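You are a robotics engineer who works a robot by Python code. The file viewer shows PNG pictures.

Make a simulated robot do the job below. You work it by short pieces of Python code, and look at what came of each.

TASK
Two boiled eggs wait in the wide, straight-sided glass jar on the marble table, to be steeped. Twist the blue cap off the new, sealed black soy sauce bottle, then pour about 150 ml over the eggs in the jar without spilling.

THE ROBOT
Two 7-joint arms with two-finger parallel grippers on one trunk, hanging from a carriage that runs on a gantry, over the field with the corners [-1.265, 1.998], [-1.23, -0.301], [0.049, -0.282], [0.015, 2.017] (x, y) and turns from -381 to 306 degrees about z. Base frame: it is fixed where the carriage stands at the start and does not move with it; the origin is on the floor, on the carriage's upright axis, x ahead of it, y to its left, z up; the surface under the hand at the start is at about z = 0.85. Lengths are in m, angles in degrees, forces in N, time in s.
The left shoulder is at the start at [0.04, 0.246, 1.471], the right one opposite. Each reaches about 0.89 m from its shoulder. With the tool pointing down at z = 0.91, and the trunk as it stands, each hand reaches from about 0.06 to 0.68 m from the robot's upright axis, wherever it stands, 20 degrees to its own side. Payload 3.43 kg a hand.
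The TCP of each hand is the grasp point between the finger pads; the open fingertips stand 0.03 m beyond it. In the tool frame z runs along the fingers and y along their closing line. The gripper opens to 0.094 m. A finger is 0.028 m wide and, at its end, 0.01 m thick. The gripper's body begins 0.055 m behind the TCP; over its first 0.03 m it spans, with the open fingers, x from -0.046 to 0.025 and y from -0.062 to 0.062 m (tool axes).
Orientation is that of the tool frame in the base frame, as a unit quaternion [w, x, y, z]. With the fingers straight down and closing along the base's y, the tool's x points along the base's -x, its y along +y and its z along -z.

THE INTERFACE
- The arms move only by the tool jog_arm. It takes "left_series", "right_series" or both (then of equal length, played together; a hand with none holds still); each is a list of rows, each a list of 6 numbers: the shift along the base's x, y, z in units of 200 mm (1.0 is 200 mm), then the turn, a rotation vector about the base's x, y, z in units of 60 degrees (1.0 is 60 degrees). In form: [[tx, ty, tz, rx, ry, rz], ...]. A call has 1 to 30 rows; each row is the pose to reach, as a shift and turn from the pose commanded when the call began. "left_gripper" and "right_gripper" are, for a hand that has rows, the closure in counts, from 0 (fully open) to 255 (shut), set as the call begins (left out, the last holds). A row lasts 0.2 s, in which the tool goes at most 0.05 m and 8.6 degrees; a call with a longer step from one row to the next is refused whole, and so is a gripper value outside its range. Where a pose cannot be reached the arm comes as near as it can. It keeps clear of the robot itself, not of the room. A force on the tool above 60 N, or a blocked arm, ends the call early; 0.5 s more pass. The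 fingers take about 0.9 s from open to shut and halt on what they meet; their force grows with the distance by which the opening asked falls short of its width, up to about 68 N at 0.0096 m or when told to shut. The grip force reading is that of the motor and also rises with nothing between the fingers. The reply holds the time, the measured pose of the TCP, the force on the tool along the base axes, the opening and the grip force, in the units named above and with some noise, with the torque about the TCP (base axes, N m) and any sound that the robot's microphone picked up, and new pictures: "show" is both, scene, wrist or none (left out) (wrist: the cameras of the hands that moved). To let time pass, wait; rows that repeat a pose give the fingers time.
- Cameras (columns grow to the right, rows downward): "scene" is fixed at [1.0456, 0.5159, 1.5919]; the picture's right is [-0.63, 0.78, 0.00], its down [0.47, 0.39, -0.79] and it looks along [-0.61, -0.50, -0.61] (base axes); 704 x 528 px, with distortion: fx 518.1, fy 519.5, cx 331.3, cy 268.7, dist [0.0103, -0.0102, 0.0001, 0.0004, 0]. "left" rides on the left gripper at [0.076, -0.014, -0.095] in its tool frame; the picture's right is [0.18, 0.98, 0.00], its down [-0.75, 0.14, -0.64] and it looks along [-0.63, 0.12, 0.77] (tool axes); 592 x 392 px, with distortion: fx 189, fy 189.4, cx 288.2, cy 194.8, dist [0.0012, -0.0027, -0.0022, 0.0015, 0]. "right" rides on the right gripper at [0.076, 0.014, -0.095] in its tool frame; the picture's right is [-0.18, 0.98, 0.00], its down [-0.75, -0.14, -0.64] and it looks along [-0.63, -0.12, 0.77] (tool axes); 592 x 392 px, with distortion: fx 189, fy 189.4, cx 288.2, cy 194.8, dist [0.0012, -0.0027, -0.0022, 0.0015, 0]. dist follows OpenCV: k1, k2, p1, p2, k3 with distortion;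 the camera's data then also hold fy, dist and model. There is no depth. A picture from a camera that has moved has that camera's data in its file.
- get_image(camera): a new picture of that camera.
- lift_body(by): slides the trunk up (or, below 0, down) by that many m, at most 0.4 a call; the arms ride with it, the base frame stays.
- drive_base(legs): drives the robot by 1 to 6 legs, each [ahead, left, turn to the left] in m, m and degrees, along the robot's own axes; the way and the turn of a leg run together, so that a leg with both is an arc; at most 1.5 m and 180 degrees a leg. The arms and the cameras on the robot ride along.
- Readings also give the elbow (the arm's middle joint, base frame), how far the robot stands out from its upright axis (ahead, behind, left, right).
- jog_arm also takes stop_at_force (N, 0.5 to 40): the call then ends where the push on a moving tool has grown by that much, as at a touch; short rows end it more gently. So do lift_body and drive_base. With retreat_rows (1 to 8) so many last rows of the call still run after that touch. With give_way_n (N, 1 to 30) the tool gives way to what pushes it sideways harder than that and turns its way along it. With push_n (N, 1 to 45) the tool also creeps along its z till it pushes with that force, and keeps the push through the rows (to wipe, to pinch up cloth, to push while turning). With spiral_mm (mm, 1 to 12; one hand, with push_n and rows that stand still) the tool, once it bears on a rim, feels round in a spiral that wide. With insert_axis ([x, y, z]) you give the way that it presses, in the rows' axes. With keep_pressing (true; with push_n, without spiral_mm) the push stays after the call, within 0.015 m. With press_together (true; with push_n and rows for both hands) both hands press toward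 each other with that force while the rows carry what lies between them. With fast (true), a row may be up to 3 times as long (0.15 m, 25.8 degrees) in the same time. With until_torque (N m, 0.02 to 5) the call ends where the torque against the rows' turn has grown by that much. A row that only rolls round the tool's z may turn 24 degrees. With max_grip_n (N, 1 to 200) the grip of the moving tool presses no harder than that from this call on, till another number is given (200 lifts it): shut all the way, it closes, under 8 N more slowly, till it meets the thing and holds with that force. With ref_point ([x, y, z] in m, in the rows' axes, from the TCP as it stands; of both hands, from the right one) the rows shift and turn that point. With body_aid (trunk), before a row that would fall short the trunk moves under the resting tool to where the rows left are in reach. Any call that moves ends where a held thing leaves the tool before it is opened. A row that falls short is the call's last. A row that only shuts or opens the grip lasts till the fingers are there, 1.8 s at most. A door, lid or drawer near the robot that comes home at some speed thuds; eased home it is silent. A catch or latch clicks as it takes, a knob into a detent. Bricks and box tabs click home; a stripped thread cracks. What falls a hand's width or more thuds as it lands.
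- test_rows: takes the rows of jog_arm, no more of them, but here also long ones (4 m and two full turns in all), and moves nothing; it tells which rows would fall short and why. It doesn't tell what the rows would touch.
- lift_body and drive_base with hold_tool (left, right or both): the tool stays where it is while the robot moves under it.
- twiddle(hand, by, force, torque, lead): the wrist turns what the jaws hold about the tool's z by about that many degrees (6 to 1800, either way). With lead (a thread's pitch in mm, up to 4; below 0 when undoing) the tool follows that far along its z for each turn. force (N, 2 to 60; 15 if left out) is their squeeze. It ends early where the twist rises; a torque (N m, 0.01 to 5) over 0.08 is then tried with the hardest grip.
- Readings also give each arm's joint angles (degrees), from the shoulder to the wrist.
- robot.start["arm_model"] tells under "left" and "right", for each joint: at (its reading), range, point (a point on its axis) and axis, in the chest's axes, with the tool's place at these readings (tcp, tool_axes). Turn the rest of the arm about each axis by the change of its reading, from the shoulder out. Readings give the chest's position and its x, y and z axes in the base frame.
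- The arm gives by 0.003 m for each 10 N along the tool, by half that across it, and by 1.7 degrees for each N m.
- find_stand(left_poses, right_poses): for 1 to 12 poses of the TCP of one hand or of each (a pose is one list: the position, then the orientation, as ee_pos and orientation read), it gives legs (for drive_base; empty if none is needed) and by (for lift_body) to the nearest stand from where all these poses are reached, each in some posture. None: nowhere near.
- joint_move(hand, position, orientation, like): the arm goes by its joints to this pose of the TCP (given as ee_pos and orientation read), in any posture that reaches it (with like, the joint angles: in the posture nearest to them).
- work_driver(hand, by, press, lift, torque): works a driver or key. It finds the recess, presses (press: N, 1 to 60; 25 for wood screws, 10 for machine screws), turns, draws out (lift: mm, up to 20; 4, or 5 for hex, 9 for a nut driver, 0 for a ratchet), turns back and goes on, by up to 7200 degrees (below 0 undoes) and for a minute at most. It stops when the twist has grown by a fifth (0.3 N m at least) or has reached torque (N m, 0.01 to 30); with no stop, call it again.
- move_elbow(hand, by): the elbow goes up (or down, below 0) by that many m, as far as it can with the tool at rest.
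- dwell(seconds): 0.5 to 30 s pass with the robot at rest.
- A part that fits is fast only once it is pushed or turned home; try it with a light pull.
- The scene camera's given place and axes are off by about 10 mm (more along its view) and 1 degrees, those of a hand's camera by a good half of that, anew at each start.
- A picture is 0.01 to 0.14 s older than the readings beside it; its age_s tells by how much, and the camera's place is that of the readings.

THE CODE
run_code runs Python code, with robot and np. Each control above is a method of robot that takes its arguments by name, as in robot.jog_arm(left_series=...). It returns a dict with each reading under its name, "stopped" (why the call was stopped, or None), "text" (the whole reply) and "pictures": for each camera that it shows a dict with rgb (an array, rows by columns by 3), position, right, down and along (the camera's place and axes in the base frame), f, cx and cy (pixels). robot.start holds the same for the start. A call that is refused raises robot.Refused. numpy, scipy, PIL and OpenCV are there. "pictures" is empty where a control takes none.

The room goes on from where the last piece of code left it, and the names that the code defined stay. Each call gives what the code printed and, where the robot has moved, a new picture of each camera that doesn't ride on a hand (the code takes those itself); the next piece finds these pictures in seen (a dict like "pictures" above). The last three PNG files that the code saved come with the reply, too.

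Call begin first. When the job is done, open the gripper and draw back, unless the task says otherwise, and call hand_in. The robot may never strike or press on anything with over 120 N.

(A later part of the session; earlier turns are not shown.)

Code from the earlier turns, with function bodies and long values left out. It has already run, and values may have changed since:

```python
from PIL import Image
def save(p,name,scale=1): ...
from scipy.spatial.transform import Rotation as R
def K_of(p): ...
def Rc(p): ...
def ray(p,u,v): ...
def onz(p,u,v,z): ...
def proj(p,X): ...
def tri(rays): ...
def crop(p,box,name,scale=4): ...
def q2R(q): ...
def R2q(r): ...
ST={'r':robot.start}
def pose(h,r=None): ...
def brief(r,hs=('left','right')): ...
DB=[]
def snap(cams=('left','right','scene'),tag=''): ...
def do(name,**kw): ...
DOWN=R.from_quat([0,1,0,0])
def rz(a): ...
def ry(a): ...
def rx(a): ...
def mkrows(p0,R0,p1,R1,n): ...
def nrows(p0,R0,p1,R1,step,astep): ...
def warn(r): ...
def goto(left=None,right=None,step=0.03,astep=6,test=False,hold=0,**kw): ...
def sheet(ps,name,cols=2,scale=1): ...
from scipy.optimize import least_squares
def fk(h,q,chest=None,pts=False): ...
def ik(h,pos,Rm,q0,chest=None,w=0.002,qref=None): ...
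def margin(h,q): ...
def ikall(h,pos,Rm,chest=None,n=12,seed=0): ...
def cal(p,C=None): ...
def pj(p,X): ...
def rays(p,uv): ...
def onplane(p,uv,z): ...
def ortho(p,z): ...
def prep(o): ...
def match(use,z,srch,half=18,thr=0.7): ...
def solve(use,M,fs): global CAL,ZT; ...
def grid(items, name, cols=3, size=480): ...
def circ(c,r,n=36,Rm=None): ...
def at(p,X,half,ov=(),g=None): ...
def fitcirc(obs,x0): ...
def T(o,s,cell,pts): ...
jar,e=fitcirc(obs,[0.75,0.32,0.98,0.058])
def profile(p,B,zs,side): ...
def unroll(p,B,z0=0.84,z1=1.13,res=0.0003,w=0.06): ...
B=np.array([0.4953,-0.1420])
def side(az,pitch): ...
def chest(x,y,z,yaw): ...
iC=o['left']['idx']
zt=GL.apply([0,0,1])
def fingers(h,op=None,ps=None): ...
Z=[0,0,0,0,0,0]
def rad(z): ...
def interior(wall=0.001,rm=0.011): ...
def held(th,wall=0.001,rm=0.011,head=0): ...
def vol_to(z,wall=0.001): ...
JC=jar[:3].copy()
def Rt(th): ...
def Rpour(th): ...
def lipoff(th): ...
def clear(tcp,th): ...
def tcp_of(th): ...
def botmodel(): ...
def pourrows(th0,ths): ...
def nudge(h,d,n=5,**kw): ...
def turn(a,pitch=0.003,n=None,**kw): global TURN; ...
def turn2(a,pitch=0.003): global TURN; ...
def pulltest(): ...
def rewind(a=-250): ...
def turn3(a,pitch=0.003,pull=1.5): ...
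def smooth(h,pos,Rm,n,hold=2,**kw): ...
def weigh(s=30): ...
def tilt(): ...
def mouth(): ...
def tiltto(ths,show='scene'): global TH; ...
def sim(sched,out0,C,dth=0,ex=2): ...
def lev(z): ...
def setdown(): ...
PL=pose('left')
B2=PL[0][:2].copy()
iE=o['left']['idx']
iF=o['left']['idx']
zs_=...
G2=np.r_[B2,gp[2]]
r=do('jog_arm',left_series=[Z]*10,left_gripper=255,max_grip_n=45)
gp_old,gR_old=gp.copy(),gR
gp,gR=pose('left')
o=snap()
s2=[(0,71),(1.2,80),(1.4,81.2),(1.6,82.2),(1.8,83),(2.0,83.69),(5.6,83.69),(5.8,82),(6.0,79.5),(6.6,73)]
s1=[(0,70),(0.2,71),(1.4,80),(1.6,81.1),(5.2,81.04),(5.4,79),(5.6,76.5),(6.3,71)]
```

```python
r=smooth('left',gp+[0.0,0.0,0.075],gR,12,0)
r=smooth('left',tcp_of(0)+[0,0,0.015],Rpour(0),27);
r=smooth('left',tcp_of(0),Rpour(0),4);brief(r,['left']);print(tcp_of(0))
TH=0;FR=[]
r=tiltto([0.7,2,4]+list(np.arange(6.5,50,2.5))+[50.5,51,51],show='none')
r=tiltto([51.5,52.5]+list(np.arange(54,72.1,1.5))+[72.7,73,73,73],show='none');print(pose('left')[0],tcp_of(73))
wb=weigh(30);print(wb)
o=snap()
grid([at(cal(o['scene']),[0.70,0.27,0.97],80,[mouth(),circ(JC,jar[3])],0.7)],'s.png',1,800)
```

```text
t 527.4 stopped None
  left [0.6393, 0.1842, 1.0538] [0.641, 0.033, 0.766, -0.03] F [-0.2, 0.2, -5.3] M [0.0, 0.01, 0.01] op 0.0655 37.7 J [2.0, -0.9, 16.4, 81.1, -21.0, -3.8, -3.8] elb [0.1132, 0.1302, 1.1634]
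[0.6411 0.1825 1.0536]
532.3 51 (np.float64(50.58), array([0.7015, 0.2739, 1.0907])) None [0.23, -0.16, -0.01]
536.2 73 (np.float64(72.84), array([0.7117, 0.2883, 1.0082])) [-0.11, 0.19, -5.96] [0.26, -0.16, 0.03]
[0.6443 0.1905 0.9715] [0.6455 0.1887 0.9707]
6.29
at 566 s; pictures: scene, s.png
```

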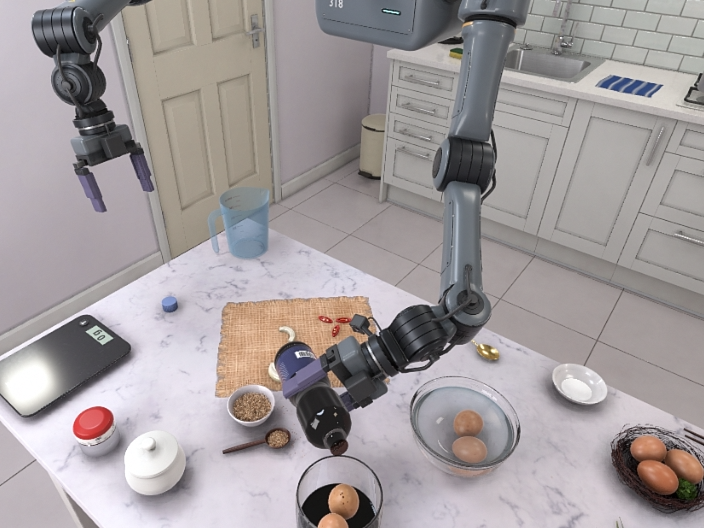

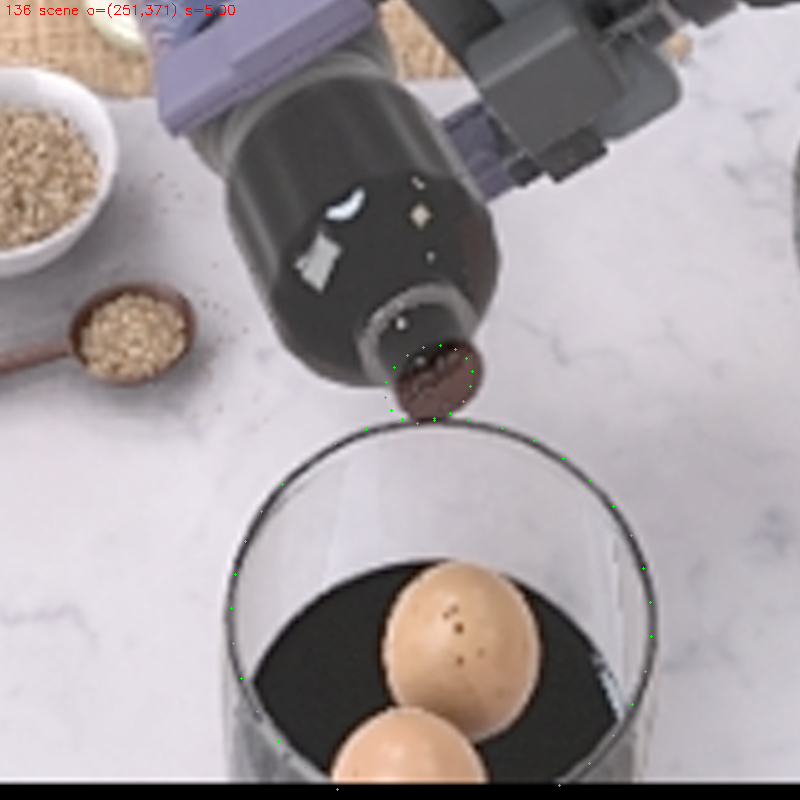

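```python
FR=[];A=84.1
r=tiltto([74.5,76,77.5,79,80,81,82.2,83.2,A,A,A])
r=tiltto([A,82.5,80,77.5,75,74,74])
ws=[weigh(30),weigh(30)];w=np.mean(ws);print('weight',ws,'out g',(7.84-w)/9.81*1000)
o=snap();FR.append(o['scene'])
grid([(p,338,470,58,[],0.8) for p in FR],'s.png',3,520)
```

```text
568.5 84.1 (np.float64(83.84), array([0.7134, 0.2896, 0.9951])) [0.06, -0.04, -6.08] [0.17, -0.12, 0.03]
570.2 74 (np.float64(73.95), array([0.7124, 0.2877, 1.0068])) None [0.23, -0.17, -0.02]
weight [6.22, 6.24] out g 164.11824668705395
at 630 s; pictures: scene, s.png
```

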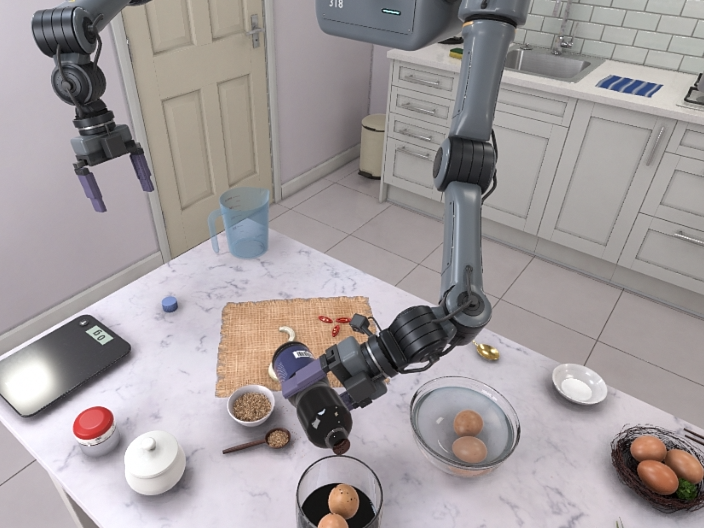

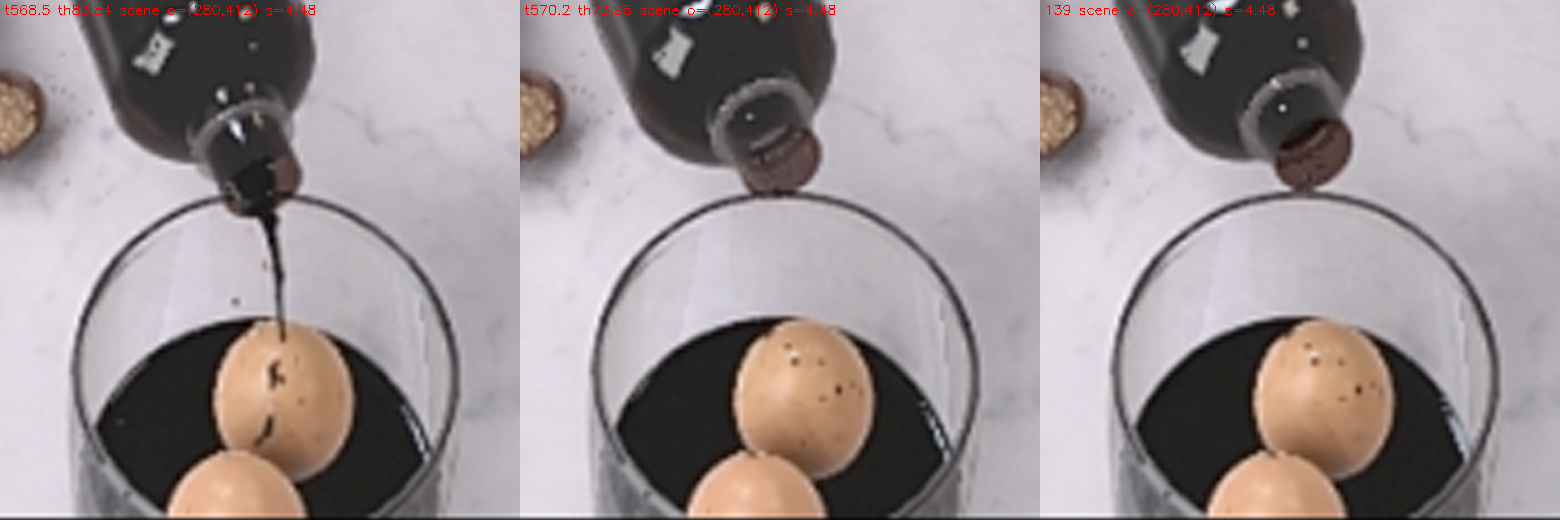

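```python
BH=gp[:2].copy()
grid([(cal(DB[131]),290,196,196,[],0.7),(cal(DB[134]),290,196,196,[],0.7),(cal(o['left']),290,196,196,[],0.7),
 at(cal(DB[121]),[0.65,0.19,0.98],95,[],0.8),at(cal(DB[136]),[0.65,0.19,0.98],95,[],0.8),at(cal(o['scene']),[0.65,0.19,0.98],95,botmodel()[:1]+[mouth()],0.8)],'s.png',3,560)
brief(ST['r'],['left'])
```

```text
t 630.4 stopped None
  left [0.6447, 0.1894, 0.9724] [0.266, -0.301, 0.817, -0.413] F [0.3, 0.0, -6.9] M [0.23, -0.18, 0.02] op 0.0655 37.1 J [23.9, 7.4, 35.2, 45.2, -57.5, -29.3, 51.4] elb [0.2283, 0.1909, 1.2041]
at 630 s; pictures: s.png
```

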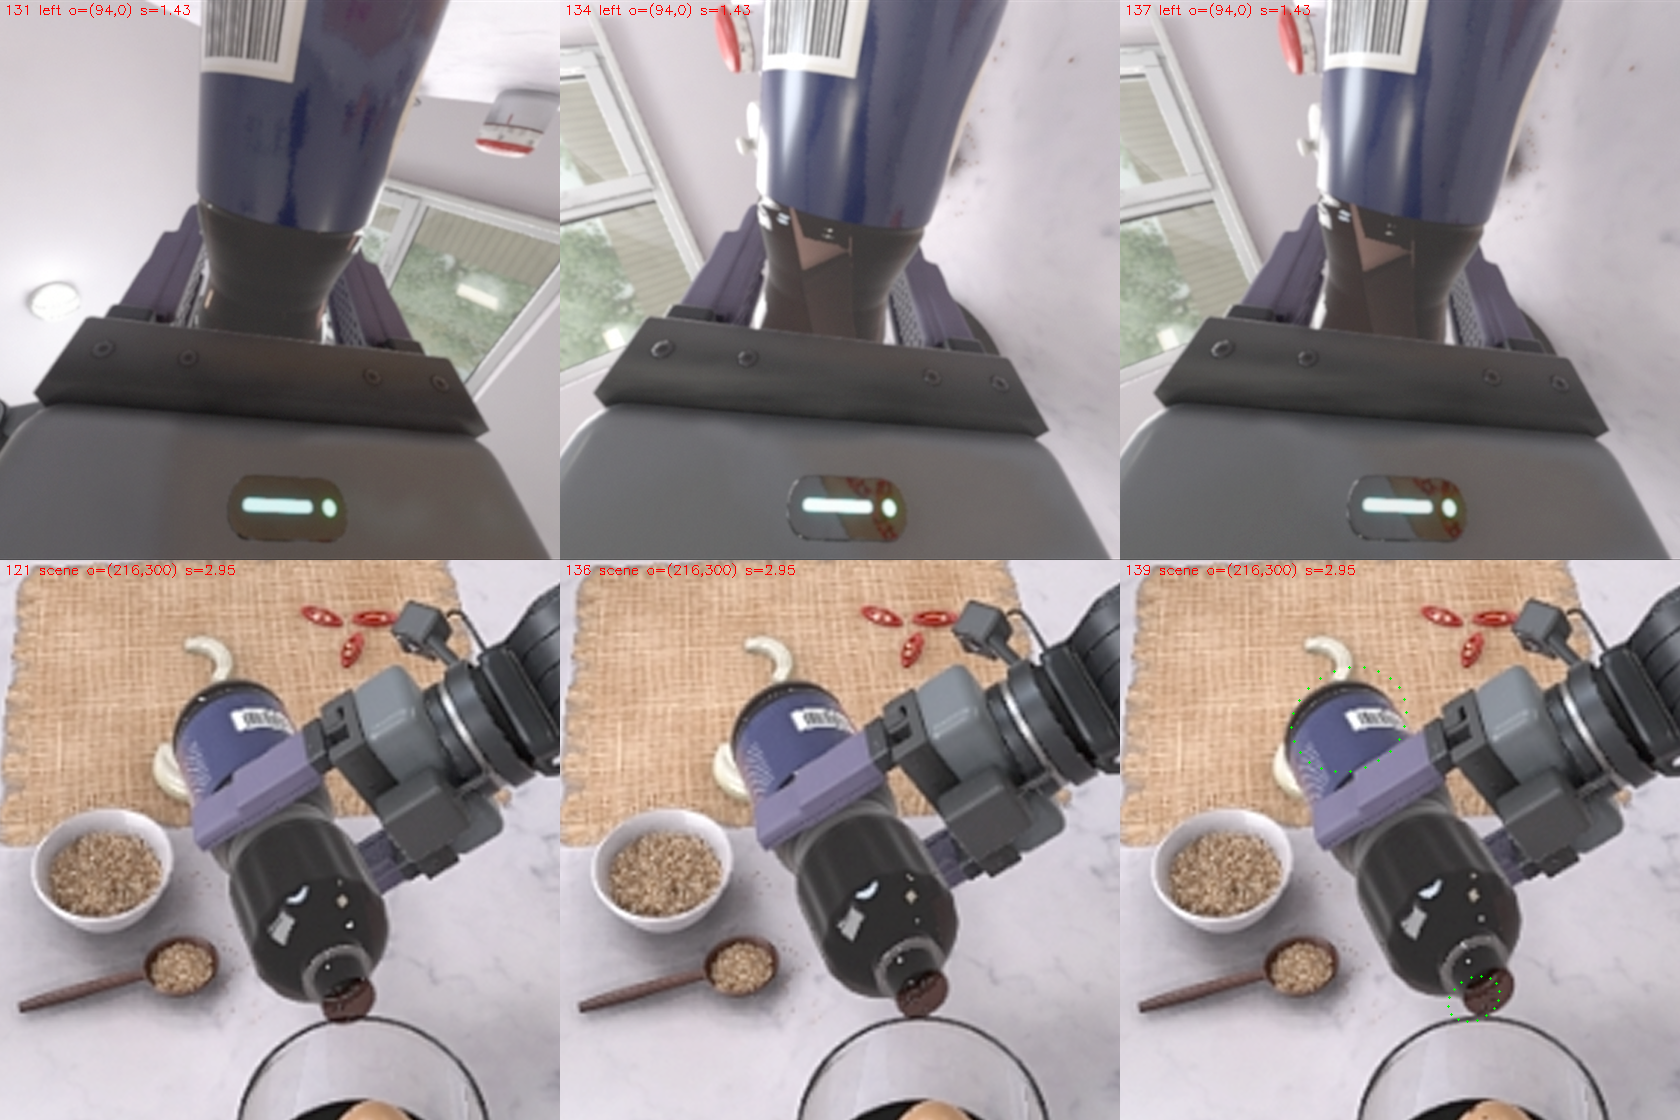

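```python
def pivot_fit(p,uv,base=(-0.5,1.0)):
    pp,Rm=p['L'];q=cal(p)
    def f(a):
        D=Rm*R.from_euler('y',a[0],degrees=True)*gR.inv();piv=pp+(Rm*gR.inv()).apply([0,0,0.01])
        return pj(q,piv+D.apply([0,0,1.115-gp[2]-0.01]))[0]+base-uv
    s=least_squares(f,[0.]);D=Rm*R.from_euler('y',s.x[0],degrees=True)*gR.inv()
    return s.x[0],s.fun,np.degrees(np.arccos(D.apply([0,0,1])[2])),np.degrees(np.arccos((Rm*gR.inv()).apply([0,0,1])[2]))
print(pivot_fit(DB[136],np.array([251+438/5,371+380/5])))
pv=pivot_fit(DB[139],np.array([280+(1313-1040)/4.483,412+153/4.483]));print(pv)
deficit=pv[3]-pv[2]
A=float(min(86.3,84.1+0.2+deficit));print('A',A,clear(tcp_of(A),A-deficit))
FR=[]
r=tiltto([75.5,77,78.5,80,81.5,83,84.2,A-0.8,A,A,A])
r=tiltto([A,A,A-1.5,82,79,77,76,76])
w=weigh(12);print('weight',w,'out g',(7.84-w)/9.81*1000)
o=snap();FR.append(o['scene'])
grid([(p,338,470,58,[],0.8) for p in FR],'s.png',3,520)
```

```text
(np.float64(-1.9611734798349618), array([-0.0578, -0.0705]), np.float64(71.87154285403679), np.float64(72.83939983332802))
(np.float64(-4.219067058875581), array([-0.3504, -0.4117]), np.float64(71.9742697262742), np.float64(74.02787907401111))
A 86.3 [0.017 0.064 0.087]
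632.6 86.3 (np.float64(86.38), array([0.7143, 0.2891, 0.9944])) [0.12, 0.07, -5.98] [0.18, -0.12, -0.02]
634.5 76 (np.float64(76.08), array([0.7117, 0.2881, 1.0021])) None [0.24, -0.13, 0.01]
weight 5.94 out g 193.6799184505606
at 647 s; pictures: scene, s.png
```

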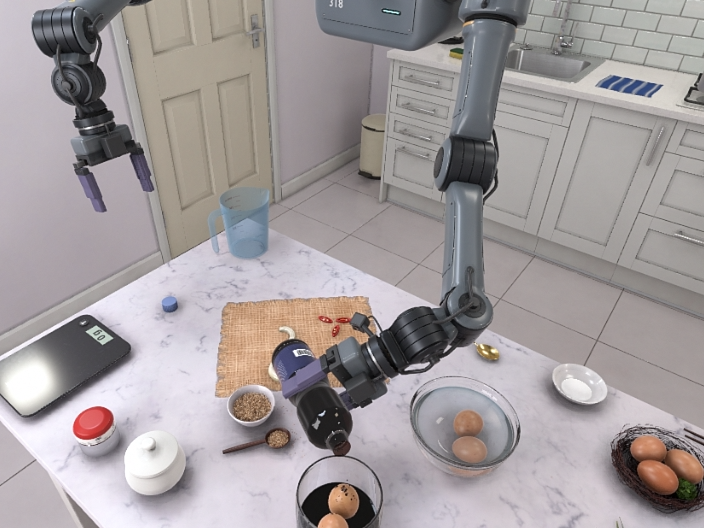

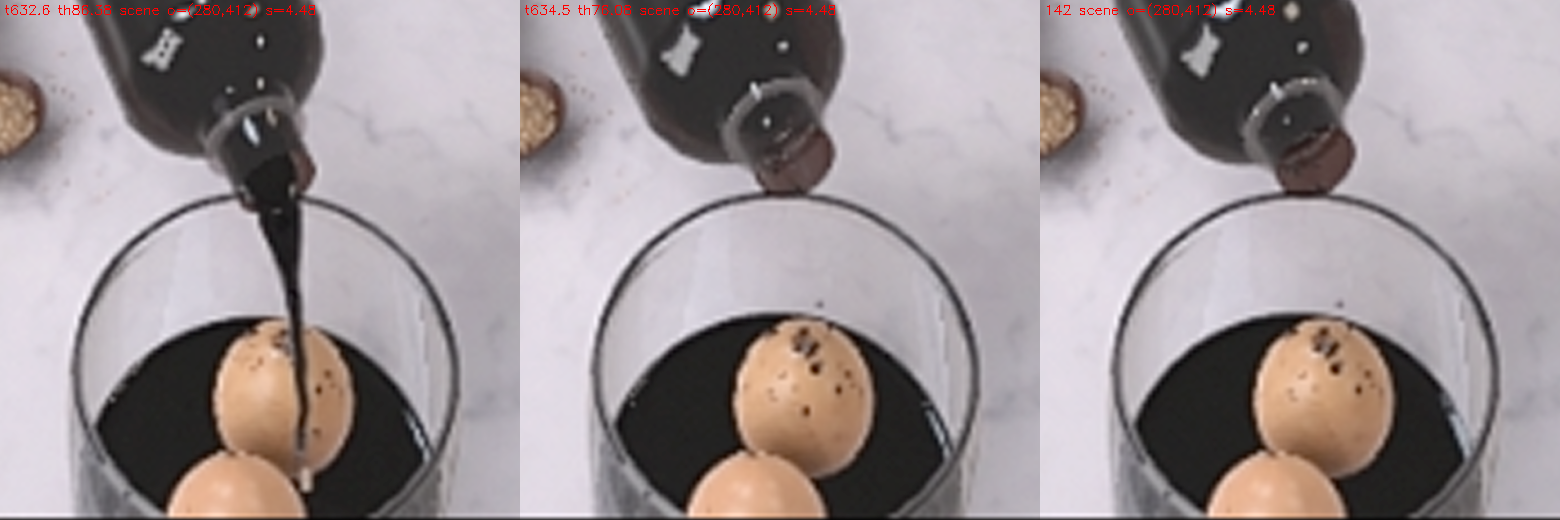

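```python
r=tiltto([75,73,70]+list(np.arange(67,3,-3))+[2,0.7,0,0],show='none')
ws=[weigh(30),weigh(30)];w=np.mean(ws);print('weight',ws,'out g',(7.84-w)/9.81*1000,'ml',(7.84-w)/9.81*1000/1.17)
pv=pivot_fit(DB[142],np.array([280+(1316-1040)/4.483,412+160/4.483]));print(pv)
PIV=R.from_euler('y',pv[0],degrees=True)
gR2=gR*PIV.inv()
r=smooth('left',tcp_of(0)+[0,0,0.015],Rpour(0),4,0)
r=smooth('left',np.r_[B+[0.001,0.001],gp[2]+0.05],gR2,27);brief(r,['left'])
r=smooth('left',np.r_[B+[0.001,0.001],gp[2]+0.015],gR2,6);brief(r,['left'])
o=snap()
pp=pose('left')[0]
ov=[circ([pp[0],pp[1],z+pp[2]-gp[2]],r_,24) for z,r_ in [(0.857,0.0352),(0.955,0.0352),(1.064,0.0335),(1.114,0.012)]]
grid([at(cal(o['scene']),[*B,1.0],80,ov),(cal(o['left']),290,196,196,ov,0.7)],'s.png',2,800)
save(o['right'],'right.png',2)
```

```text
652.5 0 (np.float64(0.07), array([0.6414, 0.1829, 1.1778])) None [-0.02, 0.04, -0.01]
weight [6.02, 5.97] out g 188.0733944954129 ml 160.74649102172046
(np.float64(-4.333353335900035), array([-0.3034, -0.3603]), np.float64(73.94817904771546), np.float64(76.0834684640571))
t 719.5 stopped None
  left [0.4978, -0.14, 1.0413] [0.576, 0.273, 0.741, -0.214] F [-1.3, 0.0, -5.8] M [0.0, 0.01, -0.01] op 0.0654 36.7 J [-13.0, -9.2, -7.9, 92.2, -30.7, -11.9, -14.4] elb [0.0258, 0.0668, 1.1687]
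t 721.2 stopped None
  left [0.4959, -0.1417, 1.0052] [0.572, 0.275, 0.743, -0.212] F [-0.4, -0.2, -6.4] M [0.02, -0.03, -0.03] op 0.0654 36.0 J [-11.4, -8.5, -8.0, 85.1, -29.9, -7.1, -16.6] elb [0.0341, 0.0717, 1.1665]
at 721 s; pictures: scene, s.png, right.png
```

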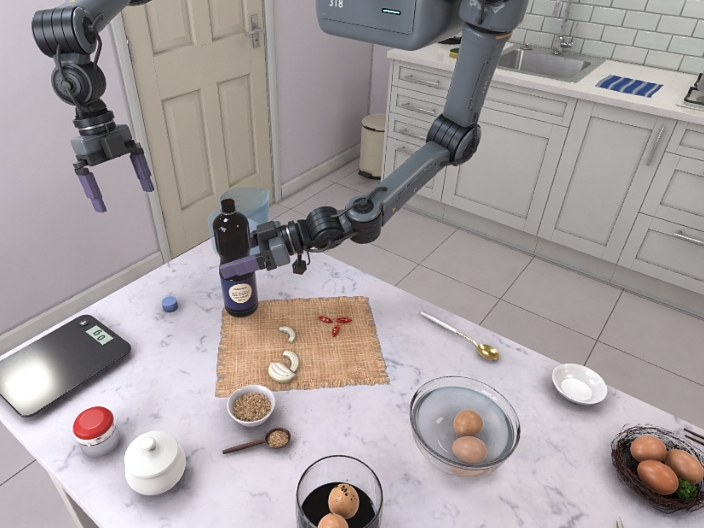

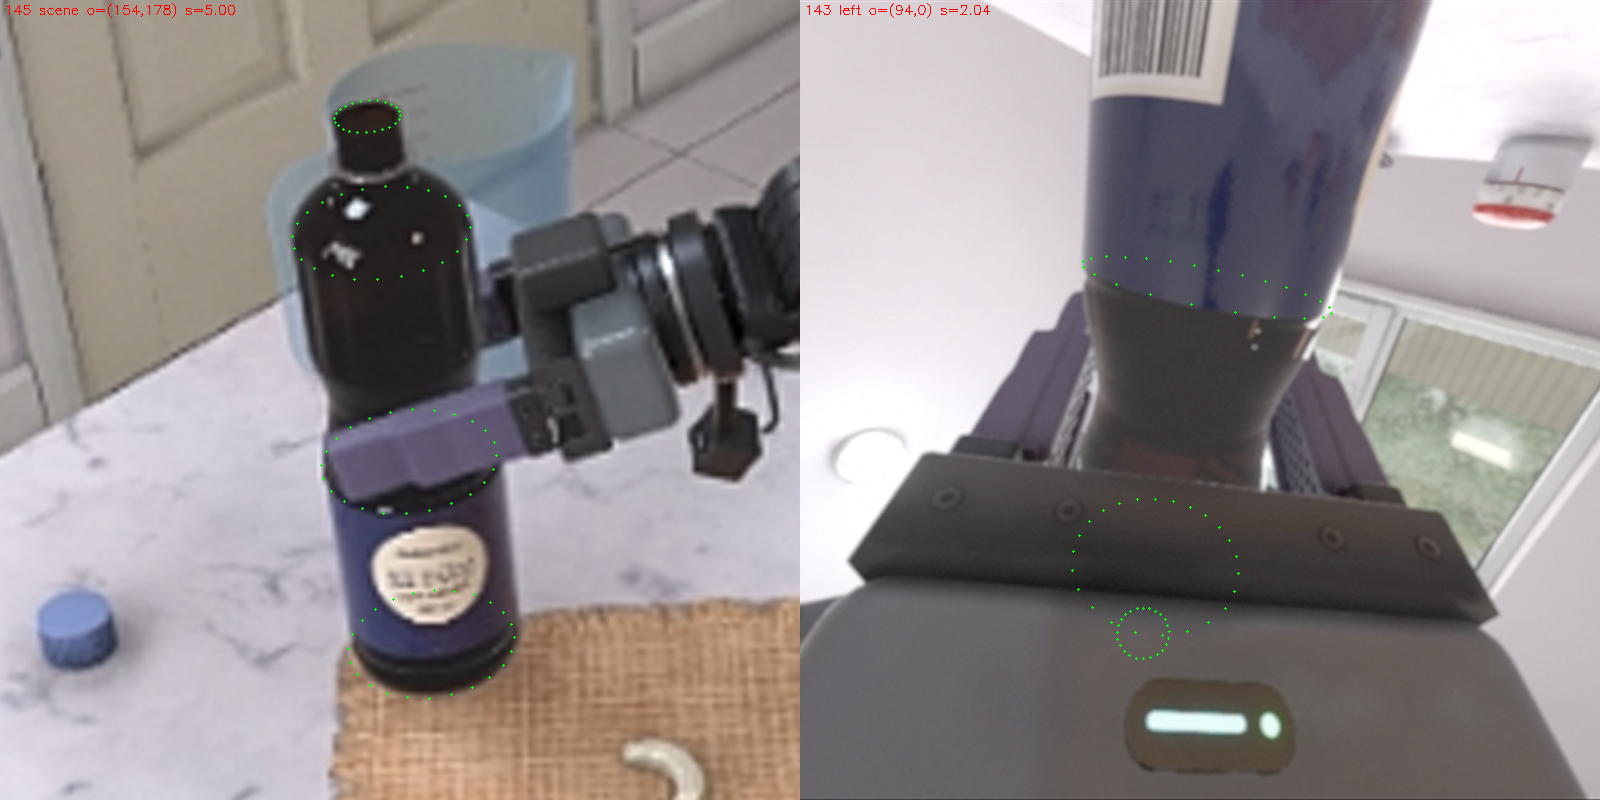

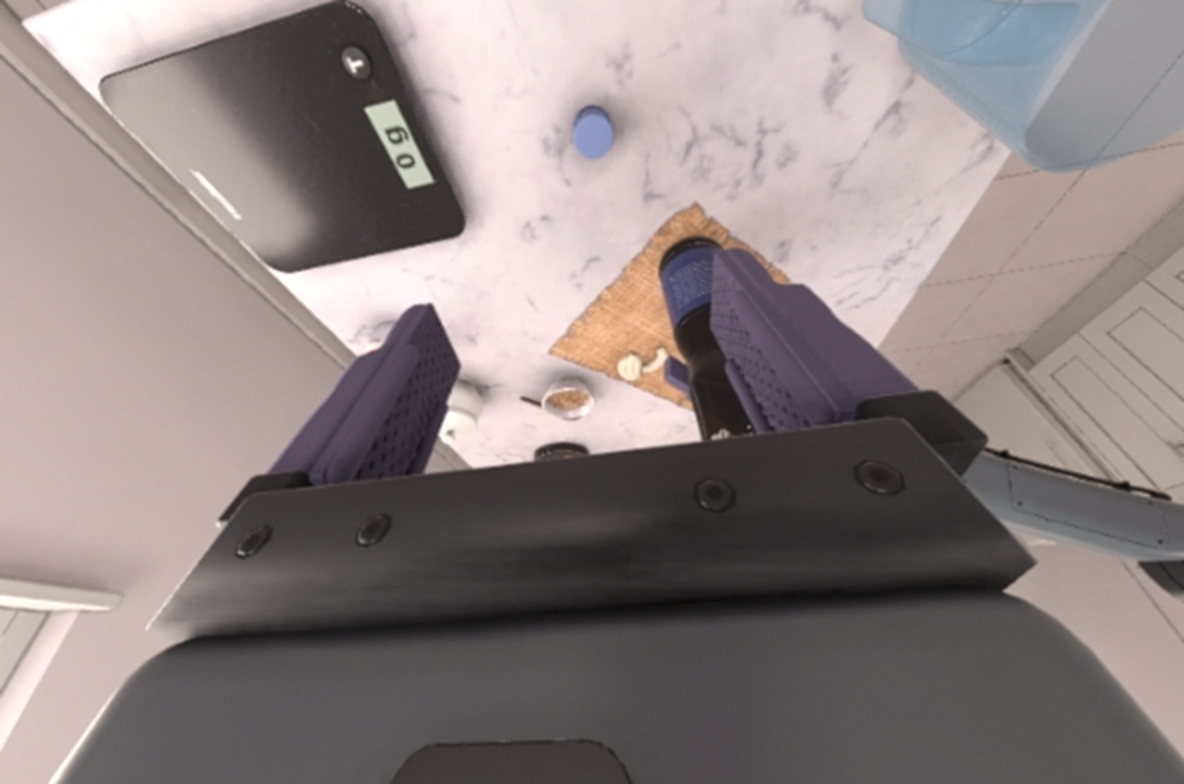

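```python
r=smooth('left',np.r_[B+[0.001,0.001],gp[2]+0.004],gR2,4,4);print(r['left_ee_pos'],r['left_mean force'])
for i in range(12):
    if r['left_mean force'][2]>-2: break
    r=nudge('left',[0,0,-0.0008]);print(r['left_ee_pos'],r['left_mean force'])
brief(r,['left'])
if r['left_mean force'][2]>-2:
    PL=pose('left');B3=PL[0][:2].copy()
    r=do('jog_arm',left_series=[Z]*8,left_gripper=0);warn(r);brief(r,['left'])
    r=smooth('left',PL[0]-zt*0.11,PL[1],10);brief(r,['left'])
    r=goto(left=([0.41,-0.07,1.04],side(-40,22)),hold=2)
    o=snap();iG=o['left']['idx']
    sheet([{'rgb':unroll(cal(DB[iC]),B)},{'rgb':unroll(cal(DB[iE]),B2)},{'rgb':unroll(cal(DB[iG]),B3)}],'s.png',3)
    im=unroll(cal(DB[iG]),B3).astype(float);red=(im[:,160:230,0]-im[:,160:230,2]).mean(1)
    print(cal(DB[iG])['position'],[(float(round(z,4)),float(round(v,1))) for z,v in zip(zs_[::3],red[::3]) if 0.992<z<1.008])
```

```text
[0.4966, -0.1413, 0.9945] [0.0, -0.08, -6.07]
[0.4961, -0.1415, 0.9941] [0.04, 0.16, -6.15]
[0.4962, -0.1405, 0.9939] [0.05, -0.18, -6.04]
[0.4958, -0.1406, 0.9937] [0.0, 0.02, -6.04]
[0.4959, -0.1412, 0.9923] [-0.11, -0.3, -6.22]
[0.497, -0.1408, 0.9916] [-0.18, 0.33, -6.3]
[0.4954, -0.1415, 0.9906] [0.18, 0.19, -4.98]
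[0.4954, -0.1416, 0.9904] [0.22, 0.26, -2.79]
[0.4954, -0.1415, 0.9904] [-0.14, 0.3, -0.76]
t 731.7 stopped None
  left [0.4954, -0.1415, 0.9904] [0.577, 0.273, 0.739, -0.214] F [-0.4, -0.5, 0.1] M [-0.02, -0.04, -0.02] op 0.0654 36.2 J [-10.2, -8.0, -7.9, 81.3, -30.1, -3.8, -17.4] elb [0.0428, 0.0731, 1.1665]
t 735.3 stopped None
  left [0.4951, -0.1414, 0.9907] [0.577, 0.273, 0.739, -0.214] F [0.4, 0.0, -1.0] M [0.01, 0.0, -0.02] op 0.094 0.1 J [-10.3, -8.0, -7.9, 81.4, -30.1, -3.8, -17.4] elb [0.0409, 0.078, 1.1652]
t 737.8 stopped None
  left [0.4143, -0.0703, 1.0077] [0.577, 0.273, 0.739, -0.214] F [0.2, 0.2, -0.2] M [0.02, -0.04, 0.02] op 0.094 0.0 J [-25.2, -1.2, -3.9, 98.2, -35.5, -2.2, -12.2] elb [-0.0439, 0.1155, 1.1788]
[ 0.309  -0.0034  1.0038] [(1.0076, 11.8), (1.0067, 12.1), (1.0058, 11.6), (1.0049, 11.6), (1.004, 11.9), (1.0031, 12.0), (1.0022, 11.6), (1.0013, 11.5), (1.0004, 11.3), (0.9995, 11.4), (0.9986, 11.8), (0.9977, 13.0), (0.9968, 12.7), (0.9959, 11.9), (0.995, 9.5), (0.9941, 7.1), (0.9932, 4.9), (0.9923, 3.3)]
at 739 s; pictures: scene, s.png
```

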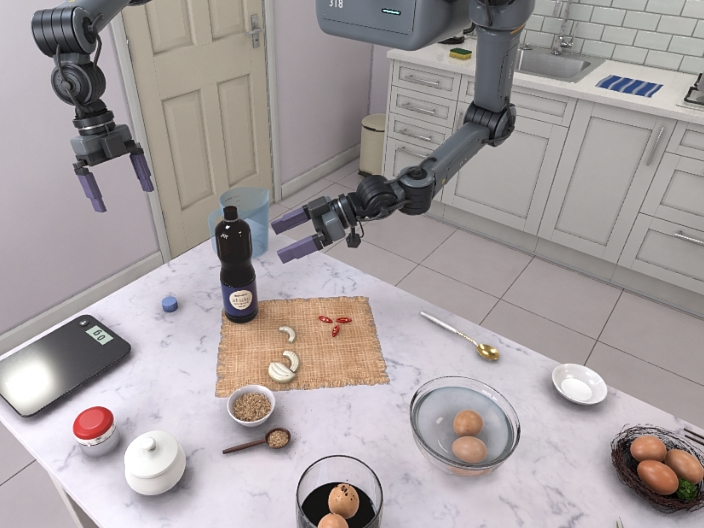

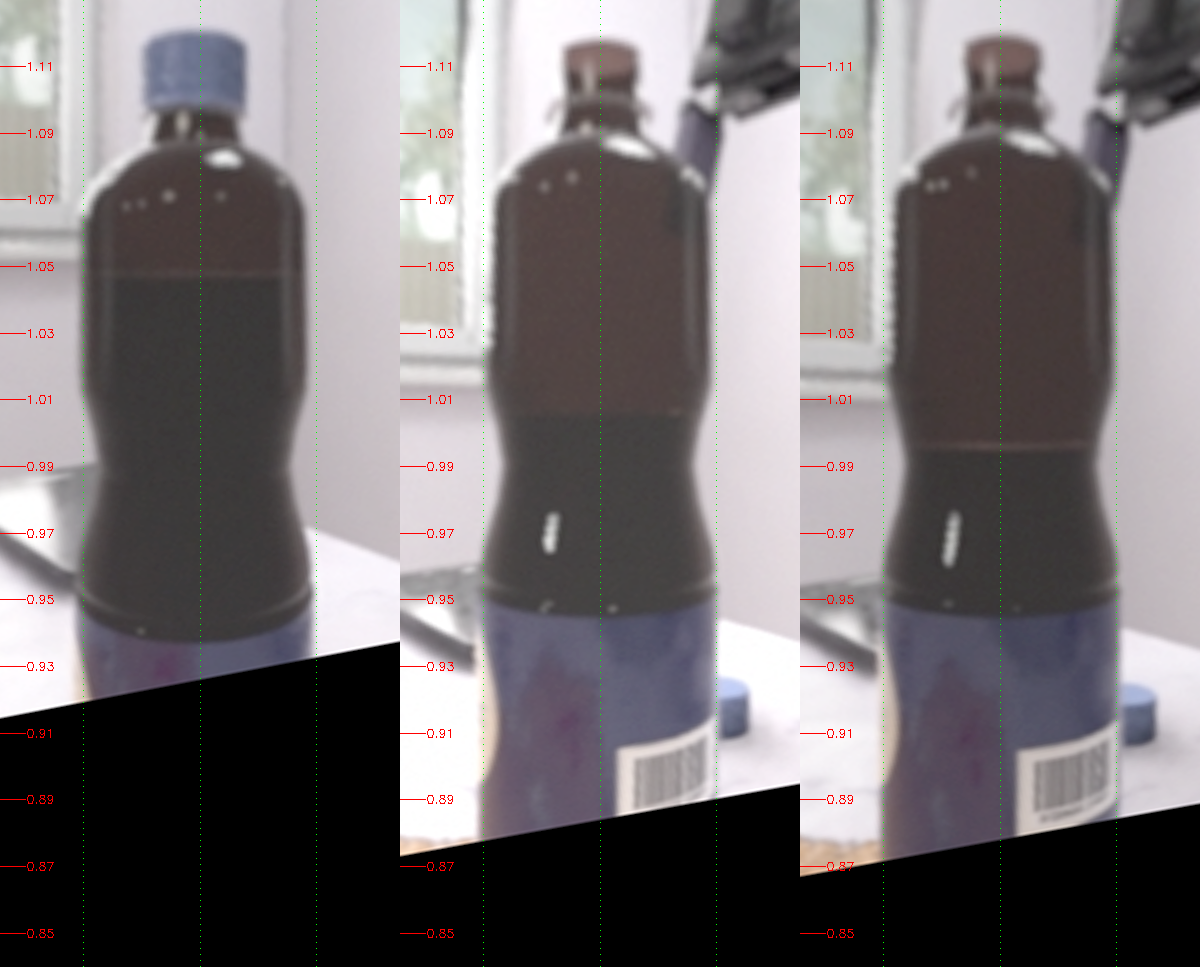

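```python
r=goto(left=([0.42,0.06,1.07],side(-25,35)),step=0.03)
r=do('lift_body',by=0.08);warn(r)
r=goto(left=([0.68,0.29,1.07],rz(0)*ry(-5)*DOWN),step=0.03,hold=1);brief(r,['left'])
o=snap();save(o['left'],'left.png',2)
r=goto(left=([0.46,0.20,1.15],ry(-20)*DOWN),step=0.03,hold=1);brief(r)
o=snap()
a=DB[11]['rgb'][180:,:];b=o['scene']['rgb'][180:,:]
d=np.clip(np.abs(a.astype(int)-b.astype(int))*3,0,255).astype(np.uint8)
Image.fromarray(np.vstack([b,d])).resize((1408,1392),Image.LANCZOS).save('s.png')
```

```text
t 745.0 stopped None
  left [0.6824, 0.2913, 1.0691] [0.043, 0.001, 0.999, 0.003] F [0.1, 0.8, -0.4] M [0.03, -0.01, -0.04] op 0.094 0.1 J [53.3, 15.8, 1.1, 15.5, -21.1, -63.4, 6.1] elb [0.3487, 0.2199, 1.4116]
t 748.2 stopped None
  left [0.4581, 0.1987, 1.15] [0.173, -0.001, 0.985, -0.001] F [-1.5, -0.2, -0.5] M [-0.03, -0.02, 0.01] op 0.094 0.1 J [-6.6, -8.7, 16.8, 117.5, -2.1, -89.6, -16.8] elb [0.0629, 0.0852, 1.2428]
  right [0.5995, -0.3292, 1.2212] [0.092, -0.7, 0.701, 0.094] F [1.3, 0.0, -0.2] M [-0.01, 0.01, -0.01] op 0.0935 0.1 J [79.4, 36.4, -90.5, 74.1, -72.1, 5.9, 37.4] elb [0.3592, -0.5403, 1.5291]
at 748 s; pictures: scene, left.png, s.png
```

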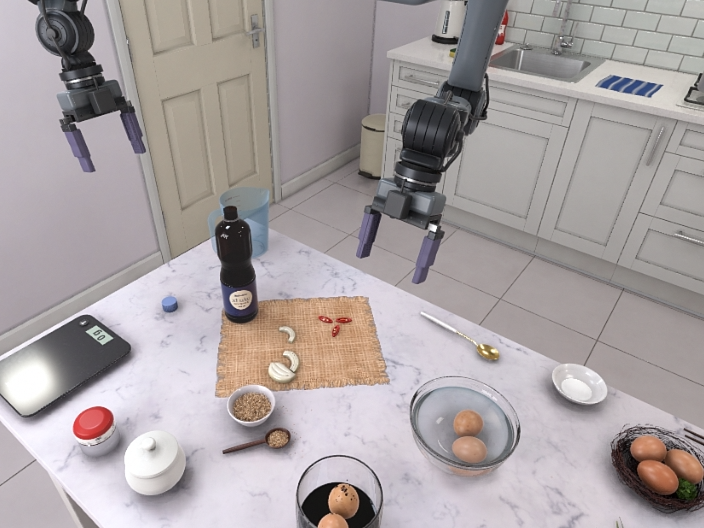

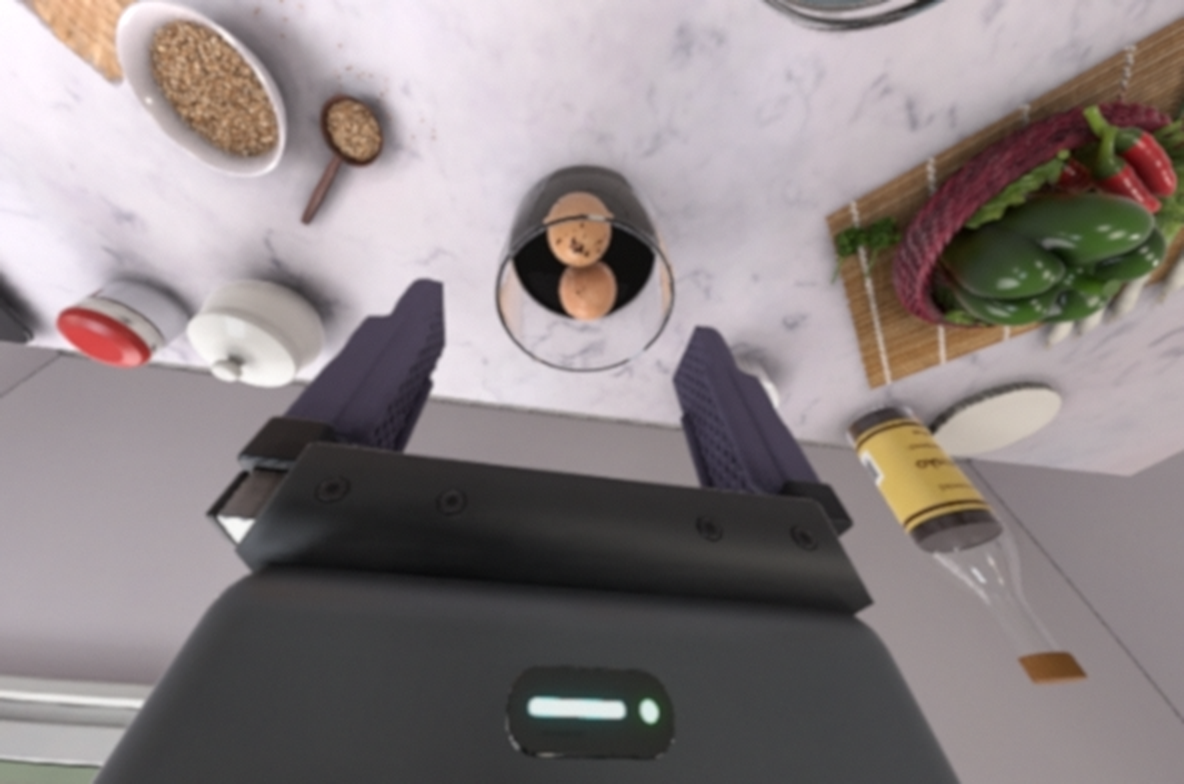

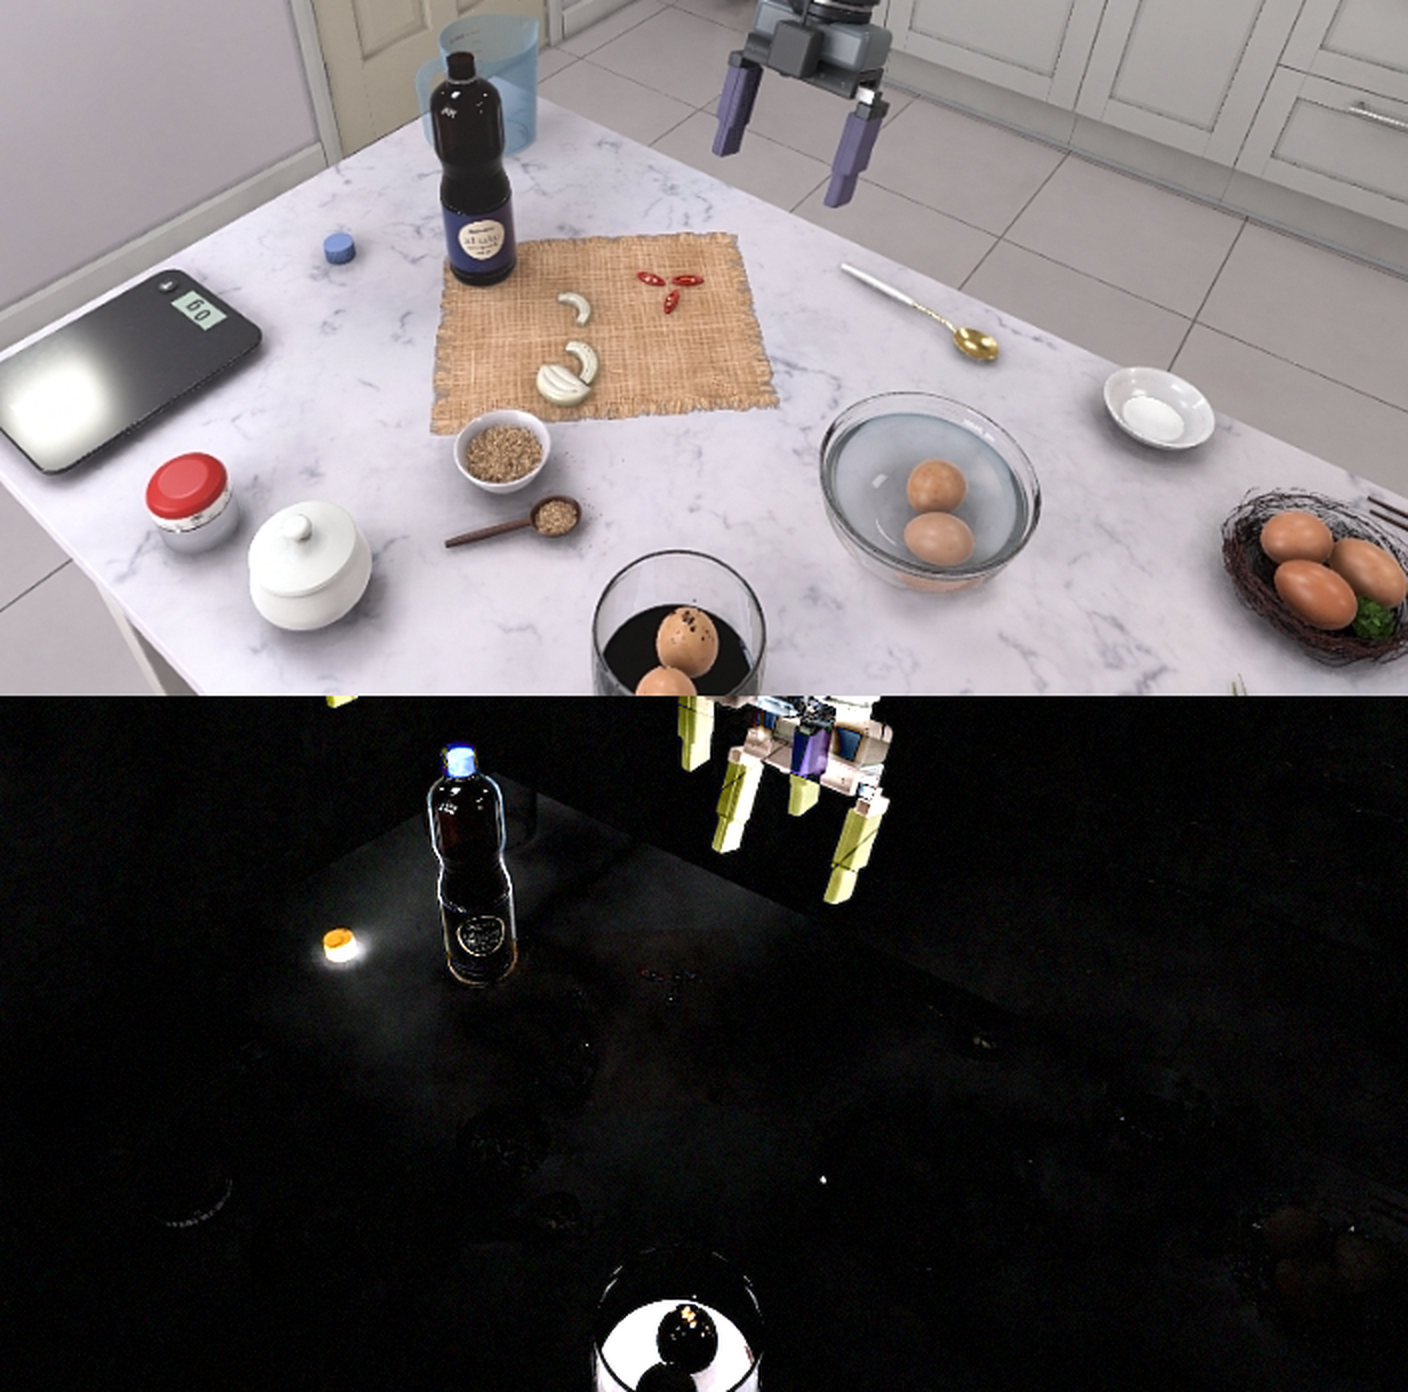

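Request:
hand_in()

```text
Handed in.
```

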